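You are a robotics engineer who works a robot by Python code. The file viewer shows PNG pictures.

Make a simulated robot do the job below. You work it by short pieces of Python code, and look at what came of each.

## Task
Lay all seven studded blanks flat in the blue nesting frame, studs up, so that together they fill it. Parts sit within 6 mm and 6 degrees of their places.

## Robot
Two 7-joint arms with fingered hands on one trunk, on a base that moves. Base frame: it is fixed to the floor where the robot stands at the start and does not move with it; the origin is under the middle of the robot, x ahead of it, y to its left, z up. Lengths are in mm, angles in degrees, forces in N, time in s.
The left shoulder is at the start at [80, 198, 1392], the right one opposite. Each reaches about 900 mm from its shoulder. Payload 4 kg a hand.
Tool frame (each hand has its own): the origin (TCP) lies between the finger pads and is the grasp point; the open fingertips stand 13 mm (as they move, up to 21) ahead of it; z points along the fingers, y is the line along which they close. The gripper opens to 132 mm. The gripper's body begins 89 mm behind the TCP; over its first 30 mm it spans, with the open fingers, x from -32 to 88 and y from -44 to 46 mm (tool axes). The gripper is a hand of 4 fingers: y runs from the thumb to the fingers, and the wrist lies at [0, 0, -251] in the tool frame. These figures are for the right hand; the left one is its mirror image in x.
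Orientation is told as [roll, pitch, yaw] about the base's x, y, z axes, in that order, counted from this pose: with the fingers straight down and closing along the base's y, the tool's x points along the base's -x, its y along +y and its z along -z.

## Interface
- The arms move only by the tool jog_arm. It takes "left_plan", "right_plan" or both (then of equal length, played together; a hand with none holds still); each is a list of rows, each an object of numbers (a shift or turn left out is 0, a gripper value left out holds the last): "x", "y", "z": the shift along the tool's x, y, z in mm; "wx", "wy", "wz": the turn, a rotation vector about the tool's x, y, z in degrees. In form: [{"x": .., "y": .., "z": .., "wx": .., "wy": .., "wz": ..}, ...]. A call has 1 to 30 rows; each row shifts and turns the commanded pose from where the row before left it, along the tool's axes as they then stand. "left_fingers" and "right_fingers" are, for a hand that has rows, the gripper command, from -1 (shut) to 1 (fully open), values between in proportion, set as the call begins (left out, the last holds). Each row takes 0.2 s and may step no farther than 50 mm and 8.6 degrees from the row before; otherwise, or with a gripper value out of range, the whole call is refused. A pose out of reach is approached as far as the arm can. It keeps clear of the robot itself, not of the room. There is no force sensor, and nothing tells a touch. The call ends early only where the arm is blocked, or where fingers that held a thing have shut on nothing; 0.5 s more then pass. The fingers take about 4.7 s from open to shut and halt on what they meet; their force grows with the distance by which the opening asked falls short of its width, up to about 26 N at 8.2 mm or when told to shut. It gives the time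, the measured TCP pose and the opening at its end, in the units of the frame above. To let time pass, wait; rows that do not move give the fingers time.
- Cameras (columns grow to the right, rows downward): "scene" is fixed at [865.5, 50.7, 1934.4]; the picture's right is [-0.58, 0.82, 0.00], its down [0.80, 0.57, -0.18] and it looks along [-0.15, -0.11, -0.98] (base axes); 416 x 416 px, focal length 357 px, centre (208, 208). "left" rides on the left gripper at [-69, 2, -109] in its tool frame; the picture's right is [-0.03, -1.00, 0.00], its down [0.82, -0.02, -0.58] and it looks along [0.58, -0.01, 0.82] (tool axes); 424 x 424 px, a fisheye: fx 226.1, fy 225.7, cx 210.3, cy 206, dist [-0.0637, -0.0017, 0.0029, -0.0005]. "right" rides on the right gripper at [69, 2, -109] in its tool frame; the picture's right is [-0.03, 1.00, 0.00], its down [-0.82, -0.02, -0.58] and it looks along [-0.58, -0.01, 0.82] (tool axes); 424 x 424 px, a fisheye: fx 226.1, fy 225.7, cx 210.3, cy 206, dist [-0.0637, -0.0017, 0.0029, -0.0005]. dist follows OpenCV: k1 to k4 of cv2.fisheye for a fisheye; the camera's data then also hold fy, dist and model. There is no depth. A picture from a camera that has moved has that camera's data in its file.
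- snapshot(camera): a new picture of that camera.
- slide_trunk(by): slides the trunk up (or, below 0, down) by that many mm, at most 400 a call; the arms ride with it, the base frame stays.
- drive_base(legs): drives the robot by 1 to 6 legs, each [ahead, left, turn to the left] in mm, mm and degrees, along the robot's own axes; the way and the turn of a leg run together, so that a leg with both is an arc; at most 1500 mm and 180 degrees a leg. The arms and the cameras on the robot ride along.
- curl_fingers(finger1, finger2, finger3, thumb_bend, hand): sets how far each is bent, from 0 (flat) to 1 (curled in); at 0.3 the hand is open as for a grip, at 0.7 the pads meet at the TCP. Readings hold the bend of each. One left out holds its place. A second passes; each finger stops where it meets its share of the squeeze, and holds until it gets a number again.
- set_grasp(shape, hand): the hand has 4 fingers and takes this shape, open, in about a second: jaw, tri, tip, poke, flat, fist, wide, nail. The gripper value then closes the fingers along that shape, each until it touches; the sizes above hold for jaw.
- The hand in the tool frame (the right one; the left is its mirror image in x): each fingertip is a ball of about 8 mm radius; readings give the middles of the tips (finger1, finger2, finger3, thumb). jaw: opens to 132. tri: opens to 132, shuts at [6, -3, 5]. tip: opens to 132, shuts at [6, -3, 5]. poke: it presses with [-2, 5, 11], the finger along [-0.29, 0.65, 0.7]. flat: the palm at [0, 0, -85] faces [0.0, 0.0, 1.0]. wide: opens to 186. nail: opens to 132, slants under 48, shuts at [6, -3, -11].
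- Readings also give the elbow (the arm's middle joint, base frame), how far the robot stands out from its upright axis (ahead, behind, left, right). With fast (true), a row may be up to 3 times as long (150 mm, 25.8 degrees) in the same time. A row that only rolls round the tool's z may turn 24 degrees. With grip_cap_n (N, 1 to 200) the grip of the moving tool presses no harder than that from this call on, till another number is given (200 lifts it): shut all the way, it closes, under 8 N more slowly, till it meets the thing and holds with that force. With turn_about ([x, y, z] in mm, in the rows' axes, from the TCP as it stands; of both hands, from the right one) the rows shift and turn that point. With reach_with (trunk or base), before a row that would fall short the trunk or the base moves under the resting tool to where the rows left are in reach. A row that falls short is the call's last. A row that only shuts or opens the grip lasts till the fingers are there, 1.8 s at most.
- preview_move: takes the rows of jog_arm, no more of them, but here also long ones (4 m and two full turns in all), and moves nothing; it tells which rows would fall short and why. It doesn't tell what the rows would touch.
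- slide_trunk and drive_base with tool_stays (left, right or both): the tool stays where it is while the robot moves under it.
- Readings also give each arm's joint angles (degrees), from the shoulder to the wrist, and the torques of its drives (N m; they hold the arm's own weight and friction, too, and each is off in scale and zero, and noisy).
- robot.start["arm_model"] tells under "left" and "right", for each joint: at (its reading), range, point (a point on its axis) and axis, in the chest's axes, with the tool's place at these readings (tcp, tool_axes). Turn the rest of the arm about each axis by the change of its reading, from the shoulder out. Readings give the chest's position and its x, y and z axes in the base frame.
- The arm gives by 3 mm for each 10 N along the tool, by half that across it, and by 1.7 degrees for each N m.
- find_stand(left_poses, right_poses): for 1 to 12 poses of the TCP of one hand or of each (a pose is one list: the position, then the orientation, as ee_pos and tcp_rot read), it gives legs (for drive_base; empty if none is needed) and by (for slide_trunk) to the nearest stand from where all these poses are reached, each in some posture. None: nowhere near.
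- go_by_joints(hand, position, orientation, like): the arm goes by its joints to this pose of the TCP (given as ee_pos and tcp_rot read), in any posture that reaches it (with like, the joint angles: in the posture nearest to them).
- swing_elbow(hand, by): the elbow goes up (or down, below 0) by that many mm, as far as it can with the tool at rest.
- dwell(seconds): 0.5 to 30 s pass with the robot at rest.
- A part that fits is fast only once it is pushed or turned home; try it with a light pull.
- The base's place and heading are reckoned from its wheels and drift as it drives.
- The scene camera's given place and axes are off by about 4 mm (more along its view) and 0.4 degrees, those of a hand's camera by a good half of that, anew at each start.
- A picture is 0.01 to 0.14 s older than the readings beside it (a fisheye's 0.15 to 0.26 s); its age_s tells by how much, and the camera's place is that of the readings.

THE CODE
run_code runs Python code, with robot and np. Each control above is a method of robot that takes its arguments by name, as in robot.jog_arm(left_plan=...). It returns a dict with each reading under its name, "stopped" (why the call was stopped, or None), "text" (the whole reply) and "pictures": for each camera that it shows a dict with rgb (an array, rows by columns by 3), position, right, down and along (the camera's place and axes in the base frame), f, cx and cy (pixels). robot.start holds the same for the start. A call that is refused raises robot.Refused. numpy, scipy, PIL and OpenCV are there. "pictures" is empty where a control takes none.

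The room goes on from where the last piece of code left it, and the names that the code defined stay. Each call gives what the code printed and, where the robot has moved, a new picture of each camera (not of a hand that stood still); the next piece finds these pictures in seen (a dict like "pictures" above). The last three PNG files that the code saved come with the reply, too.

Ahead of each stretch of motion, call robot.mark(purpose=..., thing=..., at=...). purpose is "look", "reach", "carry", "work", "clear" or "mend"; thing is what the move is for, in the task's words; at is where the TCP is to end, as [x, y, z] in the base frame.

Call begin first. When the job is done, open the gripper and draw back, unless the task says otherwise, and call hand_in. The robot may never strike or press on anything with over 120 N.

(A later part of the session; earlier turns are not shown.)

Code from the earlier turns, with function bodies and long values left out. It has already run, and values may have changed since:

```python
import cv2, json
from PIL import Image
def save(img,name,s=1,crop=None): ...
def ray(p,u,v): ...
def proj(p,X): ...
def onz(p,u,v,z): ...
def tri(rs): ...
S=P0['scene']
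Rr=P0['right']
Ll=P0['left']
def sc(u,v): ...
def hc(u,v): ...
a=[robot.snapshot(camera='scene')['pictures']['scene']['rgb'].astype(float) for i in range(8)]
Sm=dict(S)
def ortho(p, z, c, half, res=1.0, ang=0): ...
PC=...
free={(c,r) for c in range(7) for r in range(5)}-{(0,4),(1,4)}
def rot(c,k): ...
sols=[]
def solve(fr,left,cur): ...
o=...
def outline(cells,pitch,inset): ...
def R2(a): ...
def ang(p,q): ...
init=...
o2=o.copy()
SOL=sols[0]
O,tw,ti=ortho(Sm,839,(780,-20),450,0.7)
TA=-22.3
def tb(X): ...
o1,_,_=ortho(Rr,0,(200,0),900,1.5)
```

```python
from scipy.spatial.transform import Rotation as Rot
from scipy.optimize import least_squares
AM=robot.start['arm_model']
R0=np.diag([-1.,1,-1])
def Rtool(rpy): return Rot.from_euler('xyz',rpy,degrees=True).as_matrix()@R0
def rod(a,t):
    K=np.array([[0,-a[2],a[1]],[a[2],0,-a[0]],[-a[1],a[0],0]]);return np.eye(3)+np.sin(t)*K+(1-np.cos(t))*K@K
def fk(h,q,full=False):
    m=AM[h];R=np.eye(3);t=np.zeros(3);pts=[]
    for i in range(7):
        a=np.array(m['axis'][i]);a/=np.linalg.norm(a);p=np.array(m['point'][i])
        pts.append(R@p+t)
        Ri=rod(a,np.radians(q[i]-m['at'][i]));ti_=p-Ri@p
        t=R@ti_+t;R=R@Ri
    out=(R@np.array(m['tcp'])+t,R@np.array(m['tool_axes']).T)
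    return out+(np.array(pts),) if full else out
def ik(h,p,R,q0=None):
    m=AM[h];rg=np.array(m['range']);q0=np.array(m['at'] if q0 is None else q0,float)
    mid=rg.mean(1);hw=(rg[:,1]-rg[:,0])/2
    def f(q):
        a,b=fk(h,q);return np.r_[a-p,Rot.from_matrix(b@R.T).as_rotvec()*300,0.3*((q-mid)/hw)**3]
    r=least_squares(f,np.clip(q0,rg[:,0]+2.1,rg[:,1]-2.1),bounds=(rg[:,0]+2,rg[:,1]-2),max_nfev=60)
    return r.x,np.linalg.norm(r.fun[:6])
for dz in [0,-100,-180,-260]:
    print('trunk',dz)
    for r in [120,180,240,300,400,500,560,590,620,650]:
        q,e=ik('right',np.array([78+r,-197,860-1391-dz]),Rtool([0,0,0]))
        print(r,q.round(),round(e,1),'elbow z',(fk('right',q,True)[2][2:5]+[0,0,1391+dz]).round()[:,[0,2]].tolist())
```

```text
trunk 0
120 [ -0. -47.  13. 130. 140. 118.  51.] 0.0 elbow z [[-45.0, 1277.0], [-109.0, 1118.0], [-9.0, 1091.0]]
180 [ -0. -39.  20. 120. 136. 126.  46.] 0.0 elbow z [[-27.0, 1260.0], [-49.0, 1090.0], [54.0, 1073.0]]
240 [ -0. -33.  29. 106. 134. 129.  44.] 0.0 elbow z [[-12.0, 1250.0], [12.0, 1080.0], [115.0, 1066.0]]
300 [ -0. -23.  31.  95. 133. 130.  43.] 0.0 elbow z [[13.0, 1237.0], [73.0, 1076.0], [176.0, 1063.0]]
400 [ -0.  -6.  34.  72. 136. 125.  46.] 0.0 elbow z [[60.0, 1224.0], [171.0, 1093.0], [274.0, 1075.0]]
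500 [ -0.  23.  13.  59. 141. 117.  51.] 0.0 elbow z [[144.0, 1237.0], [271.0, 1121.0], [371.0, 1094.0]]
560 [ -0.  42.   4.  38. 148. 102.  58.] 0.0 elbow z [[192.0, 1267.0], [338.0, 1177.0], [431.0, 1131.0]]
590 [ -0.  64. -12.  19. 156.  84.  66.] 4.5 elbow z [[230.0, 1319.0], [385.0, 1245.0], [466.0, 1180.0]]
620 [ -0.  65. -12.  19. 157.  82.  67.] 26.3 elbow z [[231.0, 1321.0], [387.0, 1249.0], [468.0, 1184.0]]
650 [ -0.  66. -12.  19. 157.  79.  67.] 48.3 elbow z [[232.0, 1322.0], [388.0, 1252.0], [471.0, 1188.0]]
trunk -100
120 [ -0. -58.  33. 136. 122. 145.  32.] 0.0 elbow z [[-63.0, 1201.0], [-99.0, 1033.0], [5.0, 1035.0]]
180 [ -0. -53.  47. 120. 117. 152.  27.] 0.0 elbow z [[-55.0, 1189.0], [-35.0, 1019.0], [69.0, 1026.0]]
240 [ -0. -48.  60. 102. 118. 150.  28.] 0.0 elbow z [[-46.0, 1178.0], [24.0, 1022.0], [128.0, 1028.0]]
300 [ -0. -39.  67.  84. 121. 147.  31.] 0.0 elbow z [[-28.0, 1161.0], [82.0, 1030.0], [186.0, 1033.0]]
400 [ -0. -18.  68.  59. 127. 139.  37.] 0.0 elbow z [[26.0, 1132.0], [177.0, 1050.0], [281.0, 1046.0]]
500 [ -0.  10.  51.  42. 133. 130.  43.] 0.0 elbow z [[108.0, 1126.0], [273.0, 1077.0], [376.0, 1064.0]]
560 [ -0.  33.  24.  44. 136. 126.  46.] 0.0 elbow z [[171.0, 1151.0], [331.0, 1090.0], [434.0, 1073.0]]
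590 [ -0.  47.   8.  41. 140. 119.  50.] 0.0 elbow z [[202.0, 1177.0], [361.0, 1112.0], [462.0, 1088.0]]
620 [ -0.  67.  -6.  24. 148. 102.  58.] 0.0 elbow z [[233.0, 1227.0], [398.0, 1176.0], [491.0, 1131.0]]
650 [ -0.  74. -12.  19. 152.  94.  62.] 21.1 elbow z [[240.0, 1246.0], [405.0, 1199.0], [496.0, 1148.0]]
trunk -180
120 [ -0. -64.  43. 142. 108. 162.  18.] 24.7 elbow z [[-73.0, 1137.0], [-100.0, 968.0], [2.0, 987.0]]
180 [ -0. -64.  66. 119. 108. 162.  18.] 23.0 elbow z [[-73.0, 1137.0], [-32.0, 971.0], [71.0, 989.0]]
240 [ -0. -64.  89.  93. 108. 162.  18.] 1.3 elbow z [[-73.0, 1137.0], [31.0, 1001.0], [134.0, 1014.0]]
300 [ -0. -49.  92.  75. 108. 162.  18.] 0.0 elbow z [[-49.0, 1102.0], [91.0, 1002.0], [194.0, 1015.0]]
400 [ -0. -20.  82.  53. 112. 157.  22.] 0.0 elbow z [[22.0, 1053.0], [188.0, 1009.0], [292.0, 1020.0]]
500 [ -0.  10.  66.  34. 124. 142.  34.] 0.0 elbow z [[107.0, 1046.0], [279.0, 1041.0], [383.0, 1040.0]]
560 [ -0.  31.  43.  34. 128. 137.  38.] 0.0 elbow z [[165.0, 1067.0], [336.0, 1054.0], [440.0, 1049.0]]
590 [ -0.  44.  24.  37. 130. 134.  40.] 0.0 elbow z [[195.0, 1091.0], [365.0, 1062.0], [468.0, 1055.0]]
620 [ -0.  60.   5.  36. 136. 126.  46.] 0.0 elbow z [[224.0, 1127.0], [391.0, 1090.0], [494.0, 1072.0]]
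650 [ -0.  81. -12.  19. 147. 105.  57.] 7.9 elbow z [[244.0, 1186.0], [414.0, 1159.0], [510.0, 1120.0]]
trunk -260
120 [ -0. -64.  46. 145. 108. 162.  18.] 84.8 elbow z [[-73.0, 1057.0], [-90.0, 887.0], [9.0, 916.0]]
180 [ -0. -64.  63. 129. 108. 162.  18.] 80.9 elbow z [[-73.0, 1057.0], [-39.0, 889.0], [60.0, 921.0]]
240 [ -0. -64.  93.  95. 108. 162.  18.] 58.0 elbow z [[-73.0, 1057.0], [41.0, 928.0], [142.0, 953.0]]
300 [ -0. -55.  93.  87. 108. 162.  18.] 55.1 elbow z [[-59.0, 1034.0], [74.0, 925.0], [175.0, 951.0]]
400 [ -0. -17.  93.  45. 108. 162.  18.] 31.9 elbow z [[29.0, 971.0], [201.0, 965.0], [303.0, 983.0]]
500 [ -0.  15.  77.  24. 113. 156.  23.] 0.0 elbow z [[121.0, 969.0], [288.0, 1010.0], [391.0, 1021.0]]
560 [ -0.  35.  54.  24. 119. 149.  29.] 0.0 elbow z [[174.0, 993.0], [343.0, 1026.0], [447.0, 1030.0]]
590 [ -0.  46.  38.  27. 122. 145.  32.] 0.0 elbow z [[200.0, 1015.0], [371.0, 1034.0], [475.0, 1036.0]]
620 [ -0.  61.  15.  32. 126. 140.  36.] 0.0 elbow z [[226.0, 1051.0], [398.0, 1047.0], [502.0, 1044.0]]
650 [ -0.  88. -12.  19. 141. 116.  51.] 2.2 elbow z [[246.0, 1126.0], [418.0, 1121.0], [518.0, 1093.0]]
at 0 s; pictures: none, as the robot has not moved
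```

```python
from scipy.ndimage import map_coordinates, gaussian_filter1d
def samples(poly,step=4,margin=4):
    pts=[];nr=[];ids=[]
    for i in range(len(poly)):
        a=poly[i];b=poly[(i+1)%len(poly)];L=np.linalg.norm(b-a);t=(b-a)/L
        n=max(2,int((L-2*margin)/step)+1)
        for s in np.linspace(margin,L-margin,n):
            pts.append(a+t*s);nr.append([t[1],-t[0]]);ids.append(i)
    return np.array(pts),np.array(nr),np.array(ids)   # outward normals for a CCW polygon
def find_edges(p,ch,X,N,rng,sign=-1):
    # X: 3D points, N: 3D normals; looks for a drop (sign -1) of ch along N
    uv=proj(p,X);T=np.cross([0,0,1.],N)
    t=proj(p,X+T*.5)-uv;t/=np.linalg.norm(t,axis=1)[:,None]
    n=np.stack([t[:,1],-t[:,0]],1);n*=np.sign(np.sum(n*(proj(p,X+N*.5)-uv),1))[:,None]
    s=np.arange(-rng-3,rng+3.01,.125)
    prof=0
    for k in(-.7,0,.7):
        Q=uv[:,None]+n[:,None]*s[None,:,None]+k*t[:,None]
        prof=prof+map_coordinates(ch,[Q[...,1],Q[...,0]],order=1,mode='nearest')/3
    g=sign*gaussian_filter1d(prof,5,axis=1,order=1)*8
    g2=g.copy();g2[:,np.abs(s)>rng]=-1e9
    j=g2.argmax(1);r=np.arange(len(j))
    a,b,c=g[r,j-1],g[r,j],g[r,j+1]
    ok=(b>=a)&(b>=c)
    d=s[j]+.125*np.clip(.5*(a-c)/np.minimum(a-2*b+c,-1e-9),-1,1)
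    q=uv+n*d[:,None]
    H,W=ch.shape
    ok&=(q[:,0]>3)&(q[:,0]<W-4)&(q[:,1]>3)&(q[:,1]<H-4)
    if p.get('model')=='fisheye': ok&=np.hypot(q[:,0]-p['cx'],q[:,1]-p['cy'])<226
    def col(o):
        Q=q+n*o
        return np.stack([map_coordinates(np.asarray(p['rgb'],float)[...,k],[Q[:,1],Q[:,0]],order=1,mode='nearest') for k in range(3)],1)
    return q,n,b*ok,col(-2.5),col(2.5)
def to3(pts,nr,pose,z):
    R=R2(pose[2]);X=np.c_[pts@R.T+np.asarray(pose[:2]),np.full(len(pts),z)];N=np.c_[nr@R.T,np.zeros(len(pts))];return X,N
chS=Sm['rgb'][...,2].astype(float)
PS={}
for n in PC:
    x=np.r_[init[n],34.3,.7]
    u,nr,ids=samples(outline(PC[n],34.3,0),3,6);u=u/34.3
    for it in range(3):
        X,N=to3(u*x[3]-nr*x[4],nr,x,839);q,nn,g,ci,co=find_edges(Sm,chS,X,N,2);ok=g>8
        f=lambda x:np.sum((proj(Sm,to3(u*x[3]-nr*x[4],nr,x,839)[0])-q)*nn,1)[ok]
        r=least_squares(f,x,loss='soft_l1',f_scale=.2);x=r.x
    PS[n]=x[:3];print(n,x.round(2),ok.sum(),np.std(r.fun).round(2))
def framepoly(W,H,bw,bh): return np.array([[-W/2,-H/2],[W/2,-H/2],[W/2,H/2],[-W/2+bw,H/2],[-W/2+bw,H/2-bh],[-W/2,H/2-bh]])
def rect(W,H): return np.array([[-W/2,-H/2],[W/2,-H/2],[W/2,H/2],[-W/2,H/2]])
def resample(poly,ref,step,margin):
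    u,nr,ids=samples(ref,step,margin);a=ref[ids];b=ref[(ids+1)%len(ref)]
    t=np.linalg.norm(u-a,axis=1)/np.linalg.norm(b-a,axis=1)
    return poly[ids]+(poly[(ids+1)%len(ref)]-poly[ids])*t[:,None],nr,ids
x=np.array([641.3,35.5,-112.1,241,172,68,34,282,213.])
def fX(x):
    a,na,_=resample(framepoly(*x[3:7]),framepoly(241,172,68,34),4,7);b,nb,_=resample(rect(*x[7:9]),rect(282,213),4,7)
    return to3(np.r_[a,b],np.r_[-na,nb],x,843)
for it in range(3):
    X,N=fX(x);q,nn,g,ci,co=find_edges(Sm,chS,X,N,2);ok=g>8
    r=least_squares(lambda x:np.sum((proj(Sm,fX(x)[0])-q)*nn,1)[ok],x,loss='soft_l1',f_scale=.2);x=r.x
print('frame',x.round(2),ok.sum(),np.std(r.fun));FS=x.copy()
o1,_,_=ortho(Sm,843,FS[:2],(170,130),.3,FS[2]+90);Image.fromarray(o1).save('o.png')
```

```text
P [ 7.3882e+02 -1.8969e+02 -9.2210e+01  3.4130e+01  4.8000e-01] 93 0.06
F [ 561.15 -174.42  -98.13   34.16    0.74] 102 0.08
L [ 698.28  274.99 -141.29   34.58    0.74] 93 0.14
T5 [ 9.0650e+02  1.8015e+02 -1.3766e+02  3.4380e+01  5.5000e-01] 109 0.11
T4 [ 1.08235e+03  1.05040e+02 -2.32100e+01  3.44600e+01  6.80000e-01] 87 0.09
U [ 9.1405e+02 -4.6510e+01  3.0890e+01  3.4420e+01  7.3000e-01] 109 0.13
N [ 9.2792e+02 -2.4278e+02 -1.2569e+02  3.4440e+01  8.8000e-01] 109 0.1
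frame [ 642.53   36.5  -112.46  242.34  172.35   68.98   34.34  278.86  208.63] 425 0.21911116261226274
at 0 s; pictures: o.png
```

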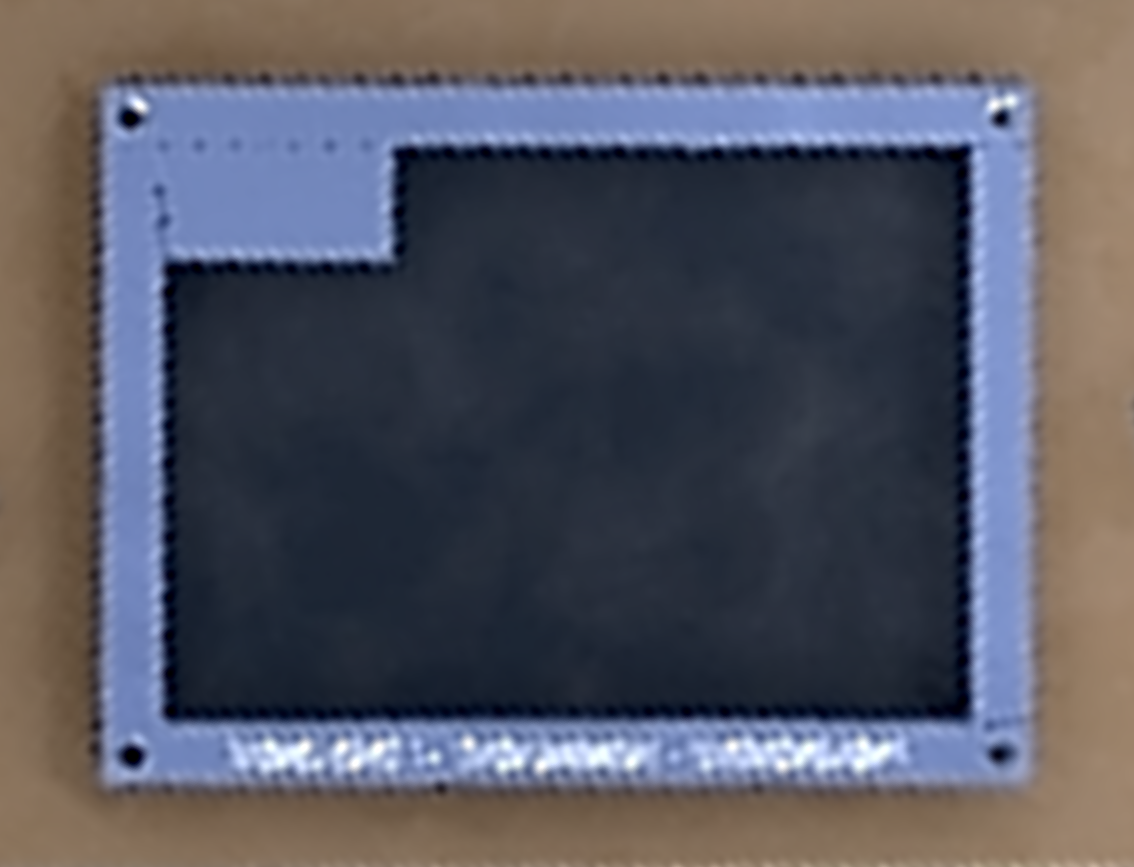

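```python
np.set_printoptions(suppress=True,linewidth=160,precision=2)
PITCH=34.4
def wrap(a): return (a+180)%360-180
def target(n,F,pitch=None):
    (c,r),k=SOL[n];pitch=pitch or PITCH
    return np.r_[F[:2]+R2(F[2])@np.array([c-3,r-2])*pitch,wrap(F[2]+90*k)]
stand=np.r_[R2(TA)@[300,268],TA];print(stand)
def tochest(p,yaw,dz=-90):
    xy=R2(-stand[2])@(np.array(p[:2])-stand[:2]);return np.r_[xy,p[2]-1391-dz],Rtool([0,0,yaw-stand[2]])
for h,ns in(('right',['F','P','N','U']),('left',['L','T5','T4','U'])):
    y0=0 if h=='right' else 180
    q0=np.array(AM[h]['at']);q0[6]=30
    for n in ns:
        t=target(n,FS);out=[]
        for p in(PS[n],t):
            q,e=ik(h,*tochest([p[0],p[1],862],y0+TA),q0);q2,e2=ik(h,*tochest([p[0],p[1],862],y0+TA+10),q)
            out.append((q.round(),round(e,1),round(q2[6]-q[6])))
        print(h,n,'turn',round(wrap(t[2]-PS[n][2]),1),t.round(1),*out)
print(robot.find_stand(left_poses=[[*PS[n][:2],862,0,0,0] for n in('L','T4')],right_poses=[[*PS[n][:2],862,0,0,0] for n in('F','N')])['text'])
```

```text
[379.26 134.12 -22.3 ]
right F turn -14.3 [ 597.6   17.8 -112.5] (array([  5., -49.,  51., 112., 118., 150.,  23.]), np.float64(0.0), -10) (array([-46., -46.,  57., 102., 119., 149.,  75.]), np.float64(0.0), -10)
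right P turn 159.8 [679.8 -53.4  67.5] (array([ -5., -23.,  67.,  64., 127., 139.,  42.]), np.float64(0.0), -10) (array([-27., -38.,  65.,  84., 122., 145.,  59.]), np.float64(0.0), -10)
right N turn -166.8 [592.1  94.6  67.5] (array([ -6.,  41.,  13.,  44., 138., 121.,  54.]), np.float64(0.0), -10) (array([-61., -42.,  62.,  92., 121., 147.,  92.]), np.float64(0.0), -10)
right U turn 126.6 [650.2 145.  157.5] (array([-26.,  26.,  30.,  46., 135., 128.,  70.]), np.float64(0.0), -10) (array([-62., -28.,  66.,  72., 125., 142.,  96.]), np.float64(0.0), -10)
left L turn 118.8 [571.3 -45.7 -22.5] (array([ 18., -52.,  42., 122., 118., 150.,  10.]), np.float64(0.0), 10) (array([-60., -32.,  66.,  76., 124., 143.,  94.]), np.float64(0.0), 10)
left T5 turn 115.2 [687.5  55.2 -22.5] (array([  7., -19.,  67.,  60., 128., 137.,  31.]), np.float64(0.0), 10) (array([-33., -41.,  63.,  90., 121., 146.,  64.]), np.float64(0.0), 10)
left T4 turn -179.2 [674.3  23.4 157.5] (array([  4.,  46.,   8.,  43., 140., 119.,  46.]), np.float64(0.0), 10) (array([-39., -38.,  65.,  84., 122., 145.,  71.]), np.float64(0.0), 10)
left U turn 126.6 [650.2 145.  157.5] (array([-18.,  15.,  44.,  44., 134., 128.,  62.]), np.float64(0.0), 10) (array([-27., -50.,  46., 118., 118., 150.,  55.]), np.float64(0.0), 10)
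legs: None
by: None
at 0 s; pictures: scene
```

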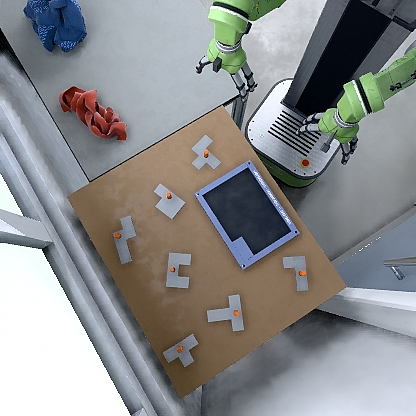

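```python
def leg_to(cur,goal):
    th=np.radians(wrap(goal[2]-cur[2]));d=R2(-cur[2])@(np.array(goal[:2])-np.array(cur[:2]))
    V=np.eye(2) if abs(th)<1e-6 else np.array([[np.sin(th),-(1-np.cos(th))],[1-np.cos(th),np.sin(th)]])/th
    return [*map(float,np.linalg.solve(V,d)),float(np.degrees(th))]
g1=np.r_[R2(TA)@[130,270],TA]
l=leg_to(robot.start['robot x, y, heading'],g1);print(l)
robot.mark(purpose='reach',thing='studded blanks on the table',at=[*map(float,g1[:2]+R2(TA)@[409,-218]),1042])
r=robot.drive_base(legs=[l]);print(r['text'])
ST=r
```

```text
[184.5199208314164, 238.59908549227512, -22.19999999999999]
time: 2.6
left_ee_pos: [616.4, 157.9, 986.3]
left_tcp_rot: [-0.1, 0.2, -21.9]
left_finger_gap: 132.0
left_shape: jaw
left_bend: [0.3, 0.3, 0.3, 0.3]
left_fingertips: [[-18.3, 73.6, 5.0], [18.2, 73.7, 5.3], [18.3, -74.1, 4.8], [-18.1, -74.7, 4.9]]
left_joint angles: [-17.4, -37.6, 69.8, 84.0, 111.7, 157.5, -140.9]
left_joint torques: [0.24, 5.96, 11.73, 6.87, 0.03, 0.1, 0.09]
left_elbow: [389.8, 342.3, 1137.9]
right_ee_pos: [527.4, -149.6, 1043.5]
right_tcp_rot: [-0.1, 0.2, -21.9]
right_finger_gap: 132.0
right_shape: jaw
right_bend: [0.3, 0.3, 0.3, 0.3]
right_fingertips: [[18.8, 74.5, 5.4], [-17.6, 74.1, 5.0], [-17.9, -73.5, 5.0], [18.2, -73.3, 5.2]]
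right_joint angles: [2.9, -41.5, 90.8, 68.7, 105.7, 164.0, 12.9]
right_joint torques: [-0.34, 6.24, 11.38, 6.88, -0.07, 0.01, -0.1]
right_elbow: [263.5, -29.0, 1182.0]
trunk travel left (down, up): [-801.0, 39.0]
robot x, y, heading: [228.5, 201.7, -22.1]
stands out: [470.0, 275.0, 298.0, 296.0]
chest position: [232.7, 200.2, 1391.5]
chest axes: [[0.9279, -0.3729, -0.0023], [0.3729, 0.9279, -0.0008], [0.0025, -0.0001, 1.0]]
at 3 s; pictures: scene, right, left
```

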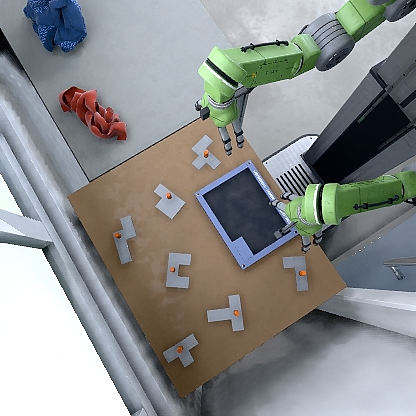

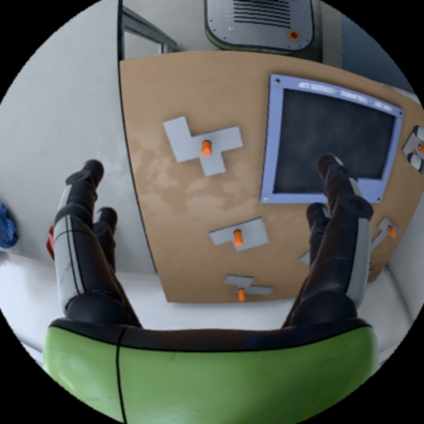

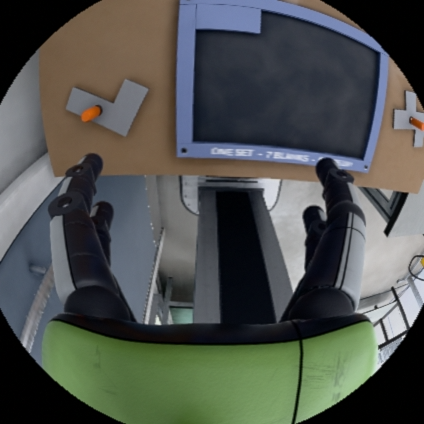

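```python
def grab(cam,n=3):
    ps=[robot.snapshot(camera=cam)['pictures'][cam] for i in range(n)]
    p=dict(ps[-1]);p['rgb']=np.mean([q['rgb'].astype(np.float32) for q in ps],0);p['cam']=cam;return p
V={'r0':dict(Rr,cam='right'),'r1':grab('right'),'l1':grab('left')}
def drawpoly(img,p,poly,pose,z,s,off=(0,0),col=(0,255,0)):
    pts=np.concatenate([np.linspace(poly[i],poly[(i+1)%len(poly)],12) for i in range(len(poly))])
    X,_=to3(pts,pts,pose,z);uv=(proj(p,X)-off+.5)*s-.5
    cv2.polylines(img,[np.round(uv*16).astype(np.int32)],True,col,1,cv2.LINE_AA,4)
def big(p,s,crop=None):
    img=np.clip(p['rgb'],0,255).astype(np.uint8)
    if crop: img=img[crop[1]:crop[3],crop[0]:crop[2]]
    return cv2.resize(img,None,fx=s,fy=s,interpolation=cv2.INTER_CUBIC)
for k in('r1','l1'):
    p=V[k];img=big(p,3)
    for n in PC: drawpoly(img,p,outline(PC[n],PITCH,.7),PS[n],839,3)
    drawpoly(img,p,framepoly(*FS[3:7]),FS,843,3);drawpoly(img,p,rect(*FS[7:9]),FS,843,3)
    Image.fromarray(img).save(k+'.png')
print(tb(ST['robot x, y, heading']))
```

```text
[135. 273.]
at 3 s; pictures: r1.png, l1.png
```

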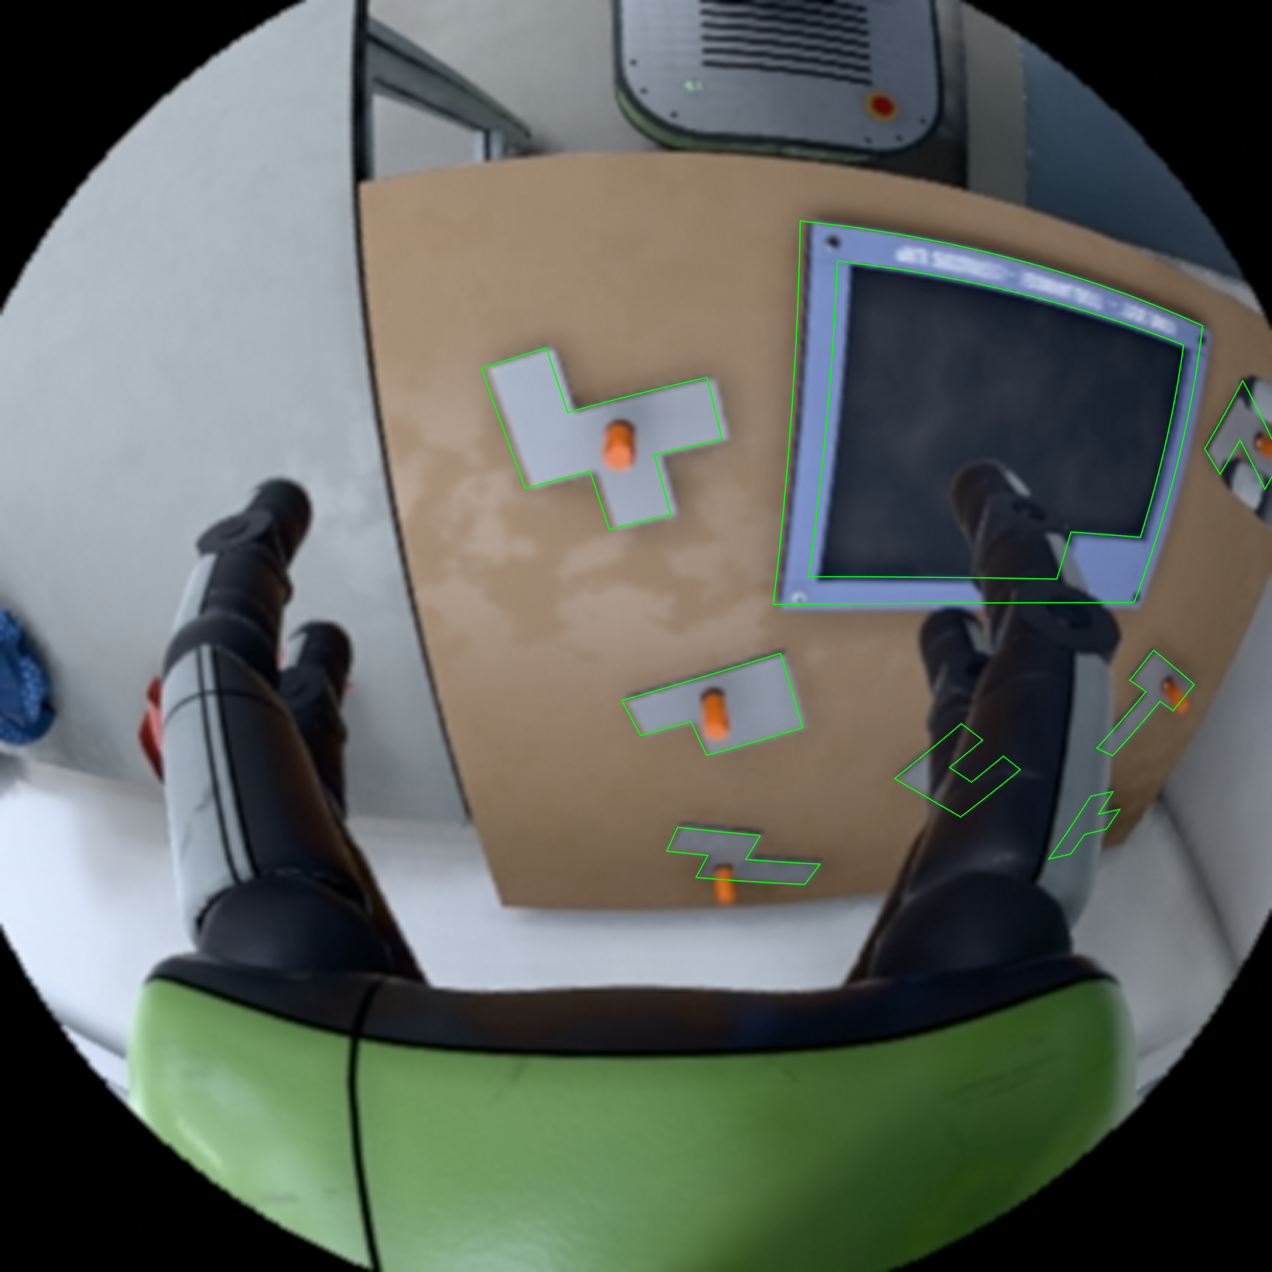

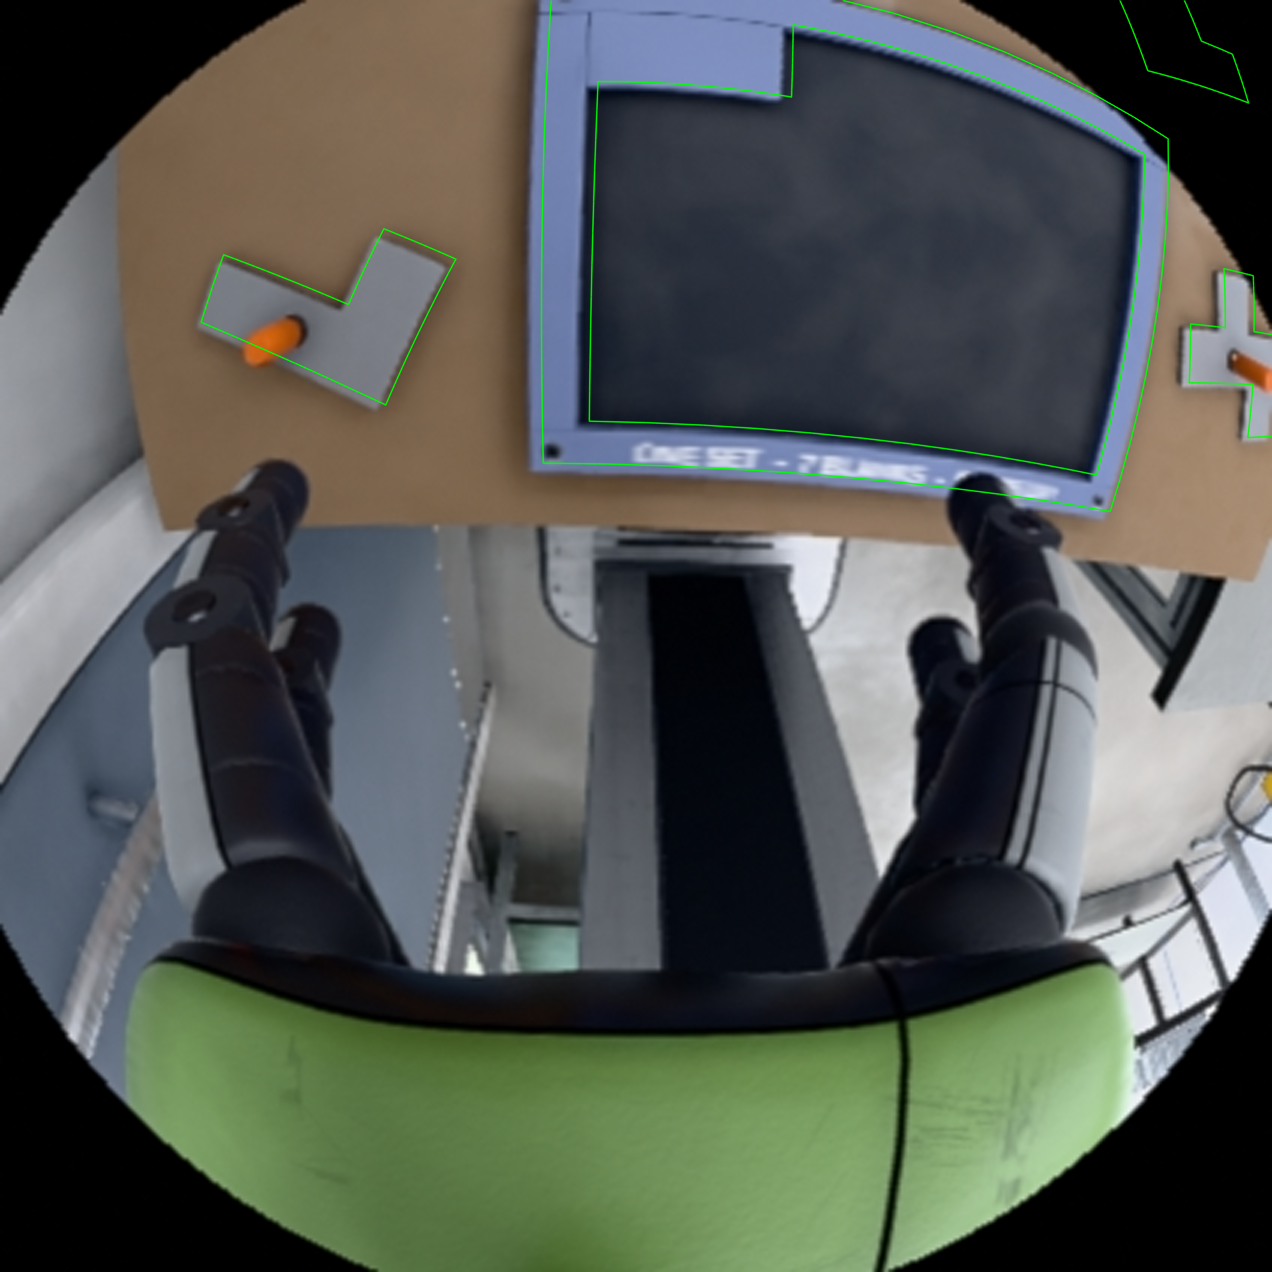

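```python
def on_ty(p,u,v,y):
    o,d=ray(p,u,v);n=np.r_[R2(TA)@[0,1],0];X=o+d*(y-o@n)/(d@n);return np.r_[tb(X),X[2].round()]
for q in[(97,803),(140,812),(150,830),(80,950),(60,600),(10,700),(160,480),(200,535)]:
    print(q,on_ty(V['l1'],*hc(*q),660),on_ty(V['l1'],*hc(*q),600))
for q in[(1250,400),(1235,480)]: print(q,on_ty(V['r0'],*hc(*q),660),on_ty(V['r0'],*hc(*q),760))
def wallview(p,y):
    xs=np.arange(-700,1100,2.);zs=np.arange(1500,0,-2.);A,Z=np.meshgrid(xs,zs)
    e=R2(TA);X=np.stack([e[0,0]*A+e[0,1]*y,e[1,0]*A+e[1,1]*y,Z],-1);uv=proj(p,X).astype(np.float32)
    return np.clip(cv2.remap(np.asarray(p['rgb'],np.float32),uv[...,0],uv[...,1],cv2.INTER_CUBIC),0,255).astype(np.uint8)
Image.fromarray(np.vstack([np.hstack([wallview(V['l1'],700),wallview(V['r0'],700)]),np.hstack([wallview(Sm,700),wallview(Ll,700)])])).save('w.png')
```

```text
(97, 803) [348. 660. 947.] [398. 600. 979.]
(140, 812) [313. 660. 923.] [371. 600. 960.]
(150, 830) [298. 660. 924.] [360. 600. 961.]
(80, 950) [ 314.  660. 1024.] [ 372.  600. 1039.]
(60, 600) [447. 660. 902.] [476. 600. 944.]
(10, 700) [433. 660. 961.] [465. 600. 990.]
(160, 480) [458. 660. 792.] [484. 600. 858.]
(200, 535) [405. 660. 766.] [443. 600. 837.]
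(1250, 400) [172. 660. 606.] [142. 760. 531.]
(1235, 480) [281. 660. 641.] [266. 760. 571.]
at 3 s; pictures: w.png
```

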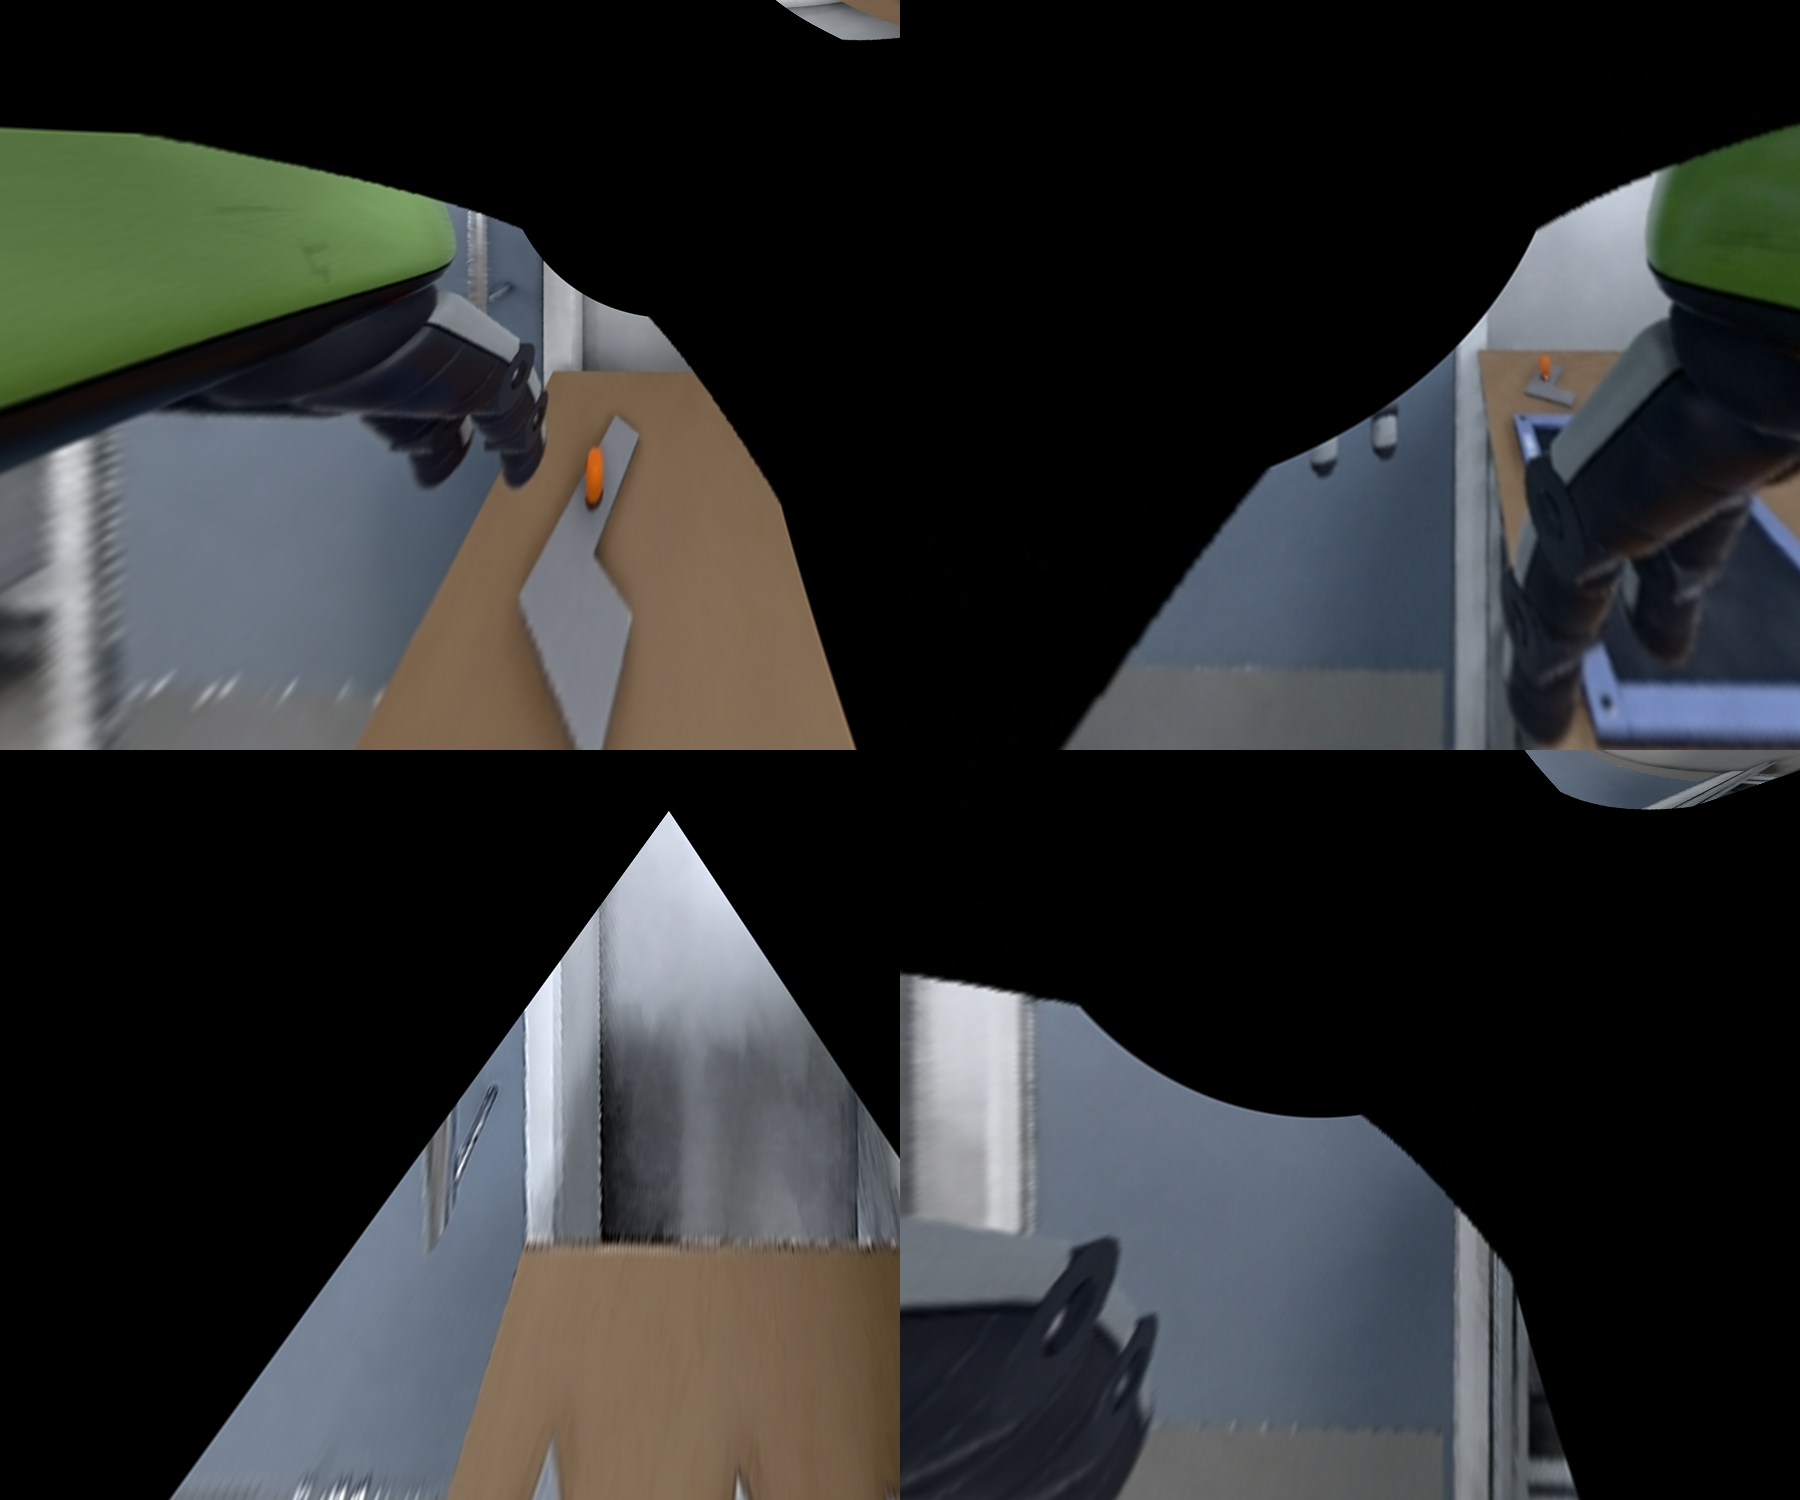

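```python
def wv(i,j,y=700): return np.r_[R2(TA)@[-700+2*i,y],1500-2*j]
def rayX(p,X): d=X-p['position'];return p['position'],d/np.linalg.norm(d)
X,e=tri([rayX(V['l1'],wv(510,287)),rayX(Sm,wv(493,1092-750))]);print('mount',tb(X),X[2],e)
X,e=tri([rayX(V['r0'],wv(1384-900,447)),rayX(Sm,wv(434,1245-750))]);print('bar end',tb(X),X[2],e)
X,e=tri([rayX(V['r0'],wv(1323-900,465)),rayX(Sm,wv(434,1245-750))]);print('bar end?',tb(X),X[2],e)
def flat(r): o,d=r;o=o*[1,1,0];d=d*[1,1,0];return o,d/np.linalg.norm(d)
X,e=tri([flat(rayX(V['l1'],wv(478,250))),flat(rayX(Sm,wv(435,1180-750)))]);print('bar',tb(X),e)
X,e=tri([flat(rayX(V['l1'],wv(545,300))),flat(rayX(Sm,wv(526,1100-750)))]);print('jamb',tb(X),e)
X,e=tri([flat(rayX(V['l1'],wv(583,330))),flat(rayX(Sm,wv(600,1100-750)))]);print('jamb2',tb(X),e)
save(np.clip(Sm['rgb'],0,255).astype(np.uint8),'s.png',10,(316,200,416,330))
```

```text
mount [346. 664.] 944.7032951044852 [3.0, 3.0]
bar end [253. 663.] 645.1139571772198 [24.6, 24.6]
bar end? [170. 688.] 569.9659187058753 [22.0, 22.0]
bar [359. 600.] [0.0, 0.0]
jamb [422. 647.] [0.0, 0.0]
jamb2 [442. 767.] [0.0, 0.0]
at 3 s; pictures: s.png
```

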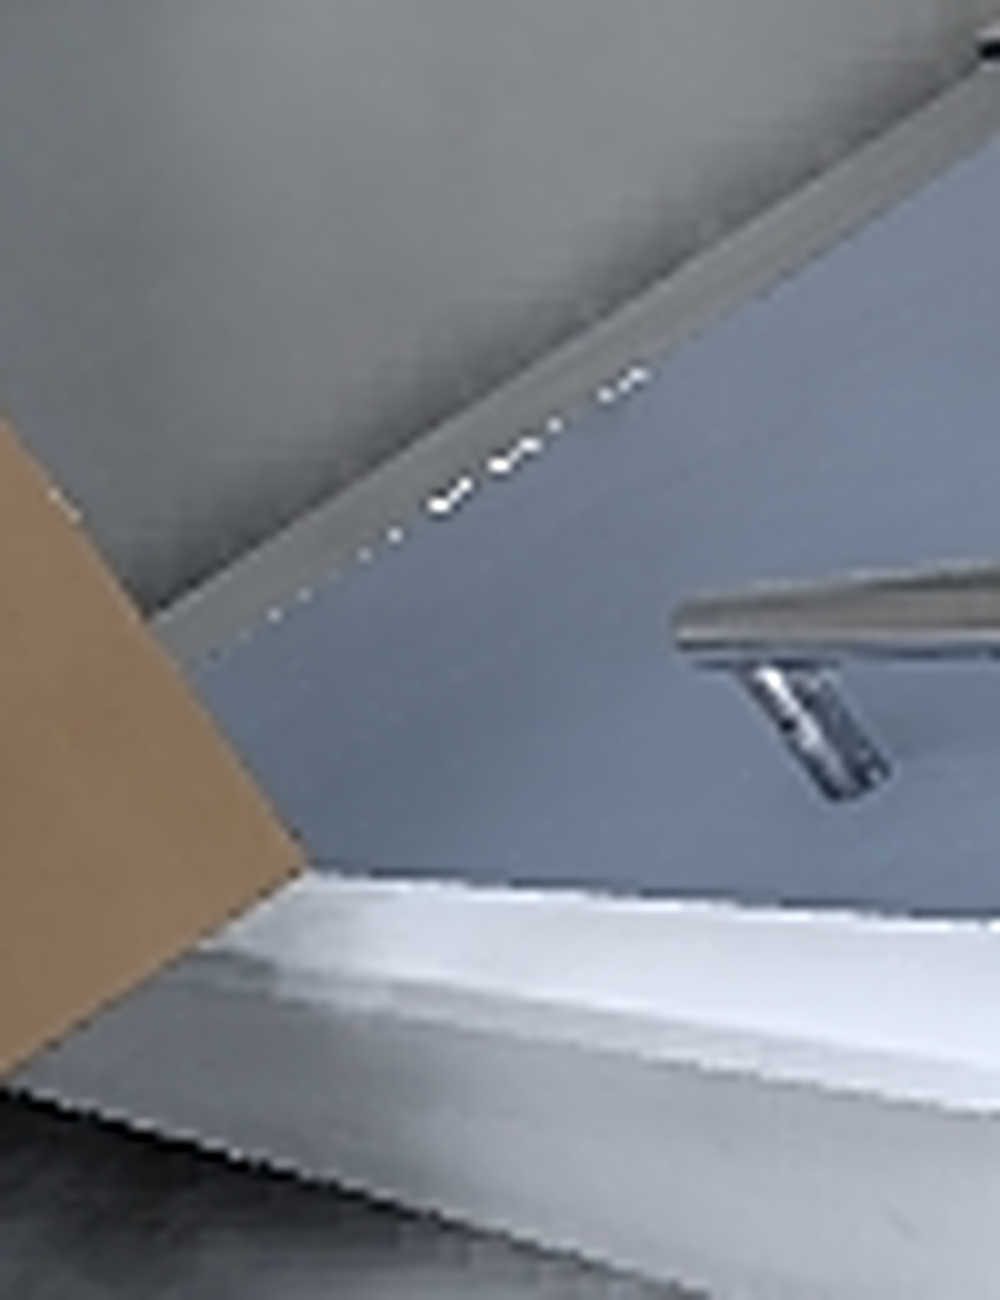

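```python
robot.mark(purpose='reach',thing='F-shaped studded blank',at=[float(PS['F'][0]),float(PS['F'][1]),905])
r=robot.set_grasp(shape='tri',hand='right');print(r['text']);ST=r
p=grab('right');Image.fromarray(big(p,3)).save('r.png')
p=grab('scene');Image.fromarray(big(p,8,(170,40,290,180))).save('s.png')
```

```text
time: 3.5
left_ee_pos: [615.4, 157.7, 986.4]
left_tcp_rot: [0.0, 0.1, -21.9]
left_finger_gap: 132.0
left_shape: jaw
left_bend: [0.3, 0.3, 0.3, 0.3]
left_fingertips: [[-18.3, 73.6, 5.0], [18.2, 73.7, 5.3], [18.3, -74.1, 4.8], [-18.1, -74.7, 4.9]]
left_joint angles: [-17.4, -37.7, 69.8, 84.1, 111.7, 157.5, -140.9]
left_joint torques: [0.22, 6.32, 11.48, 6.73, 0.0, 0.06, 0.12]
left_elbow: [388.4, 341.4, 1136.8]
right_ee_pos: [525.3, -150.5, 1042.9]
right_tcp_rot: [-0.1, 0.1, -21.9]
right_finger_gap: 132.0
right_shape: tri
right_bend: [0.3, 0.3, 0.3, 0.3]
right_fingertips: [[18.8, 74.5, 5.4], [-17.6, 74.1, 5.0], [-17.9, -73.5, 5.0], [18.2, -73.3, 5.2]]
right_joint angles: [2.9, -41.7, 90.9, 68.8, 105.7, 164.0, 12.9]
right_joint torques: [-0.42, 6.59, 11.1, 6.77, -0.01, -0.01, -0.08]
right_elbow: [263.5, -29.0, 1182.0]
trunk travel left (down, up): [-801.0, 39.0]
robot x, y, heading: [228.4, 201.7, -22.1]
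stands out: [469.0, 275.0, 297.0, 297.0]
chest position: [229.0, 198.9, 1392.2]
chest axes: [[0.9279, -0.3729, -0.0011], [0.3729, 0.9279, 0.0002], [0.0009, -0.0006, 1.0]]
at 4 s; pictures: scene, r.png, s.png
```

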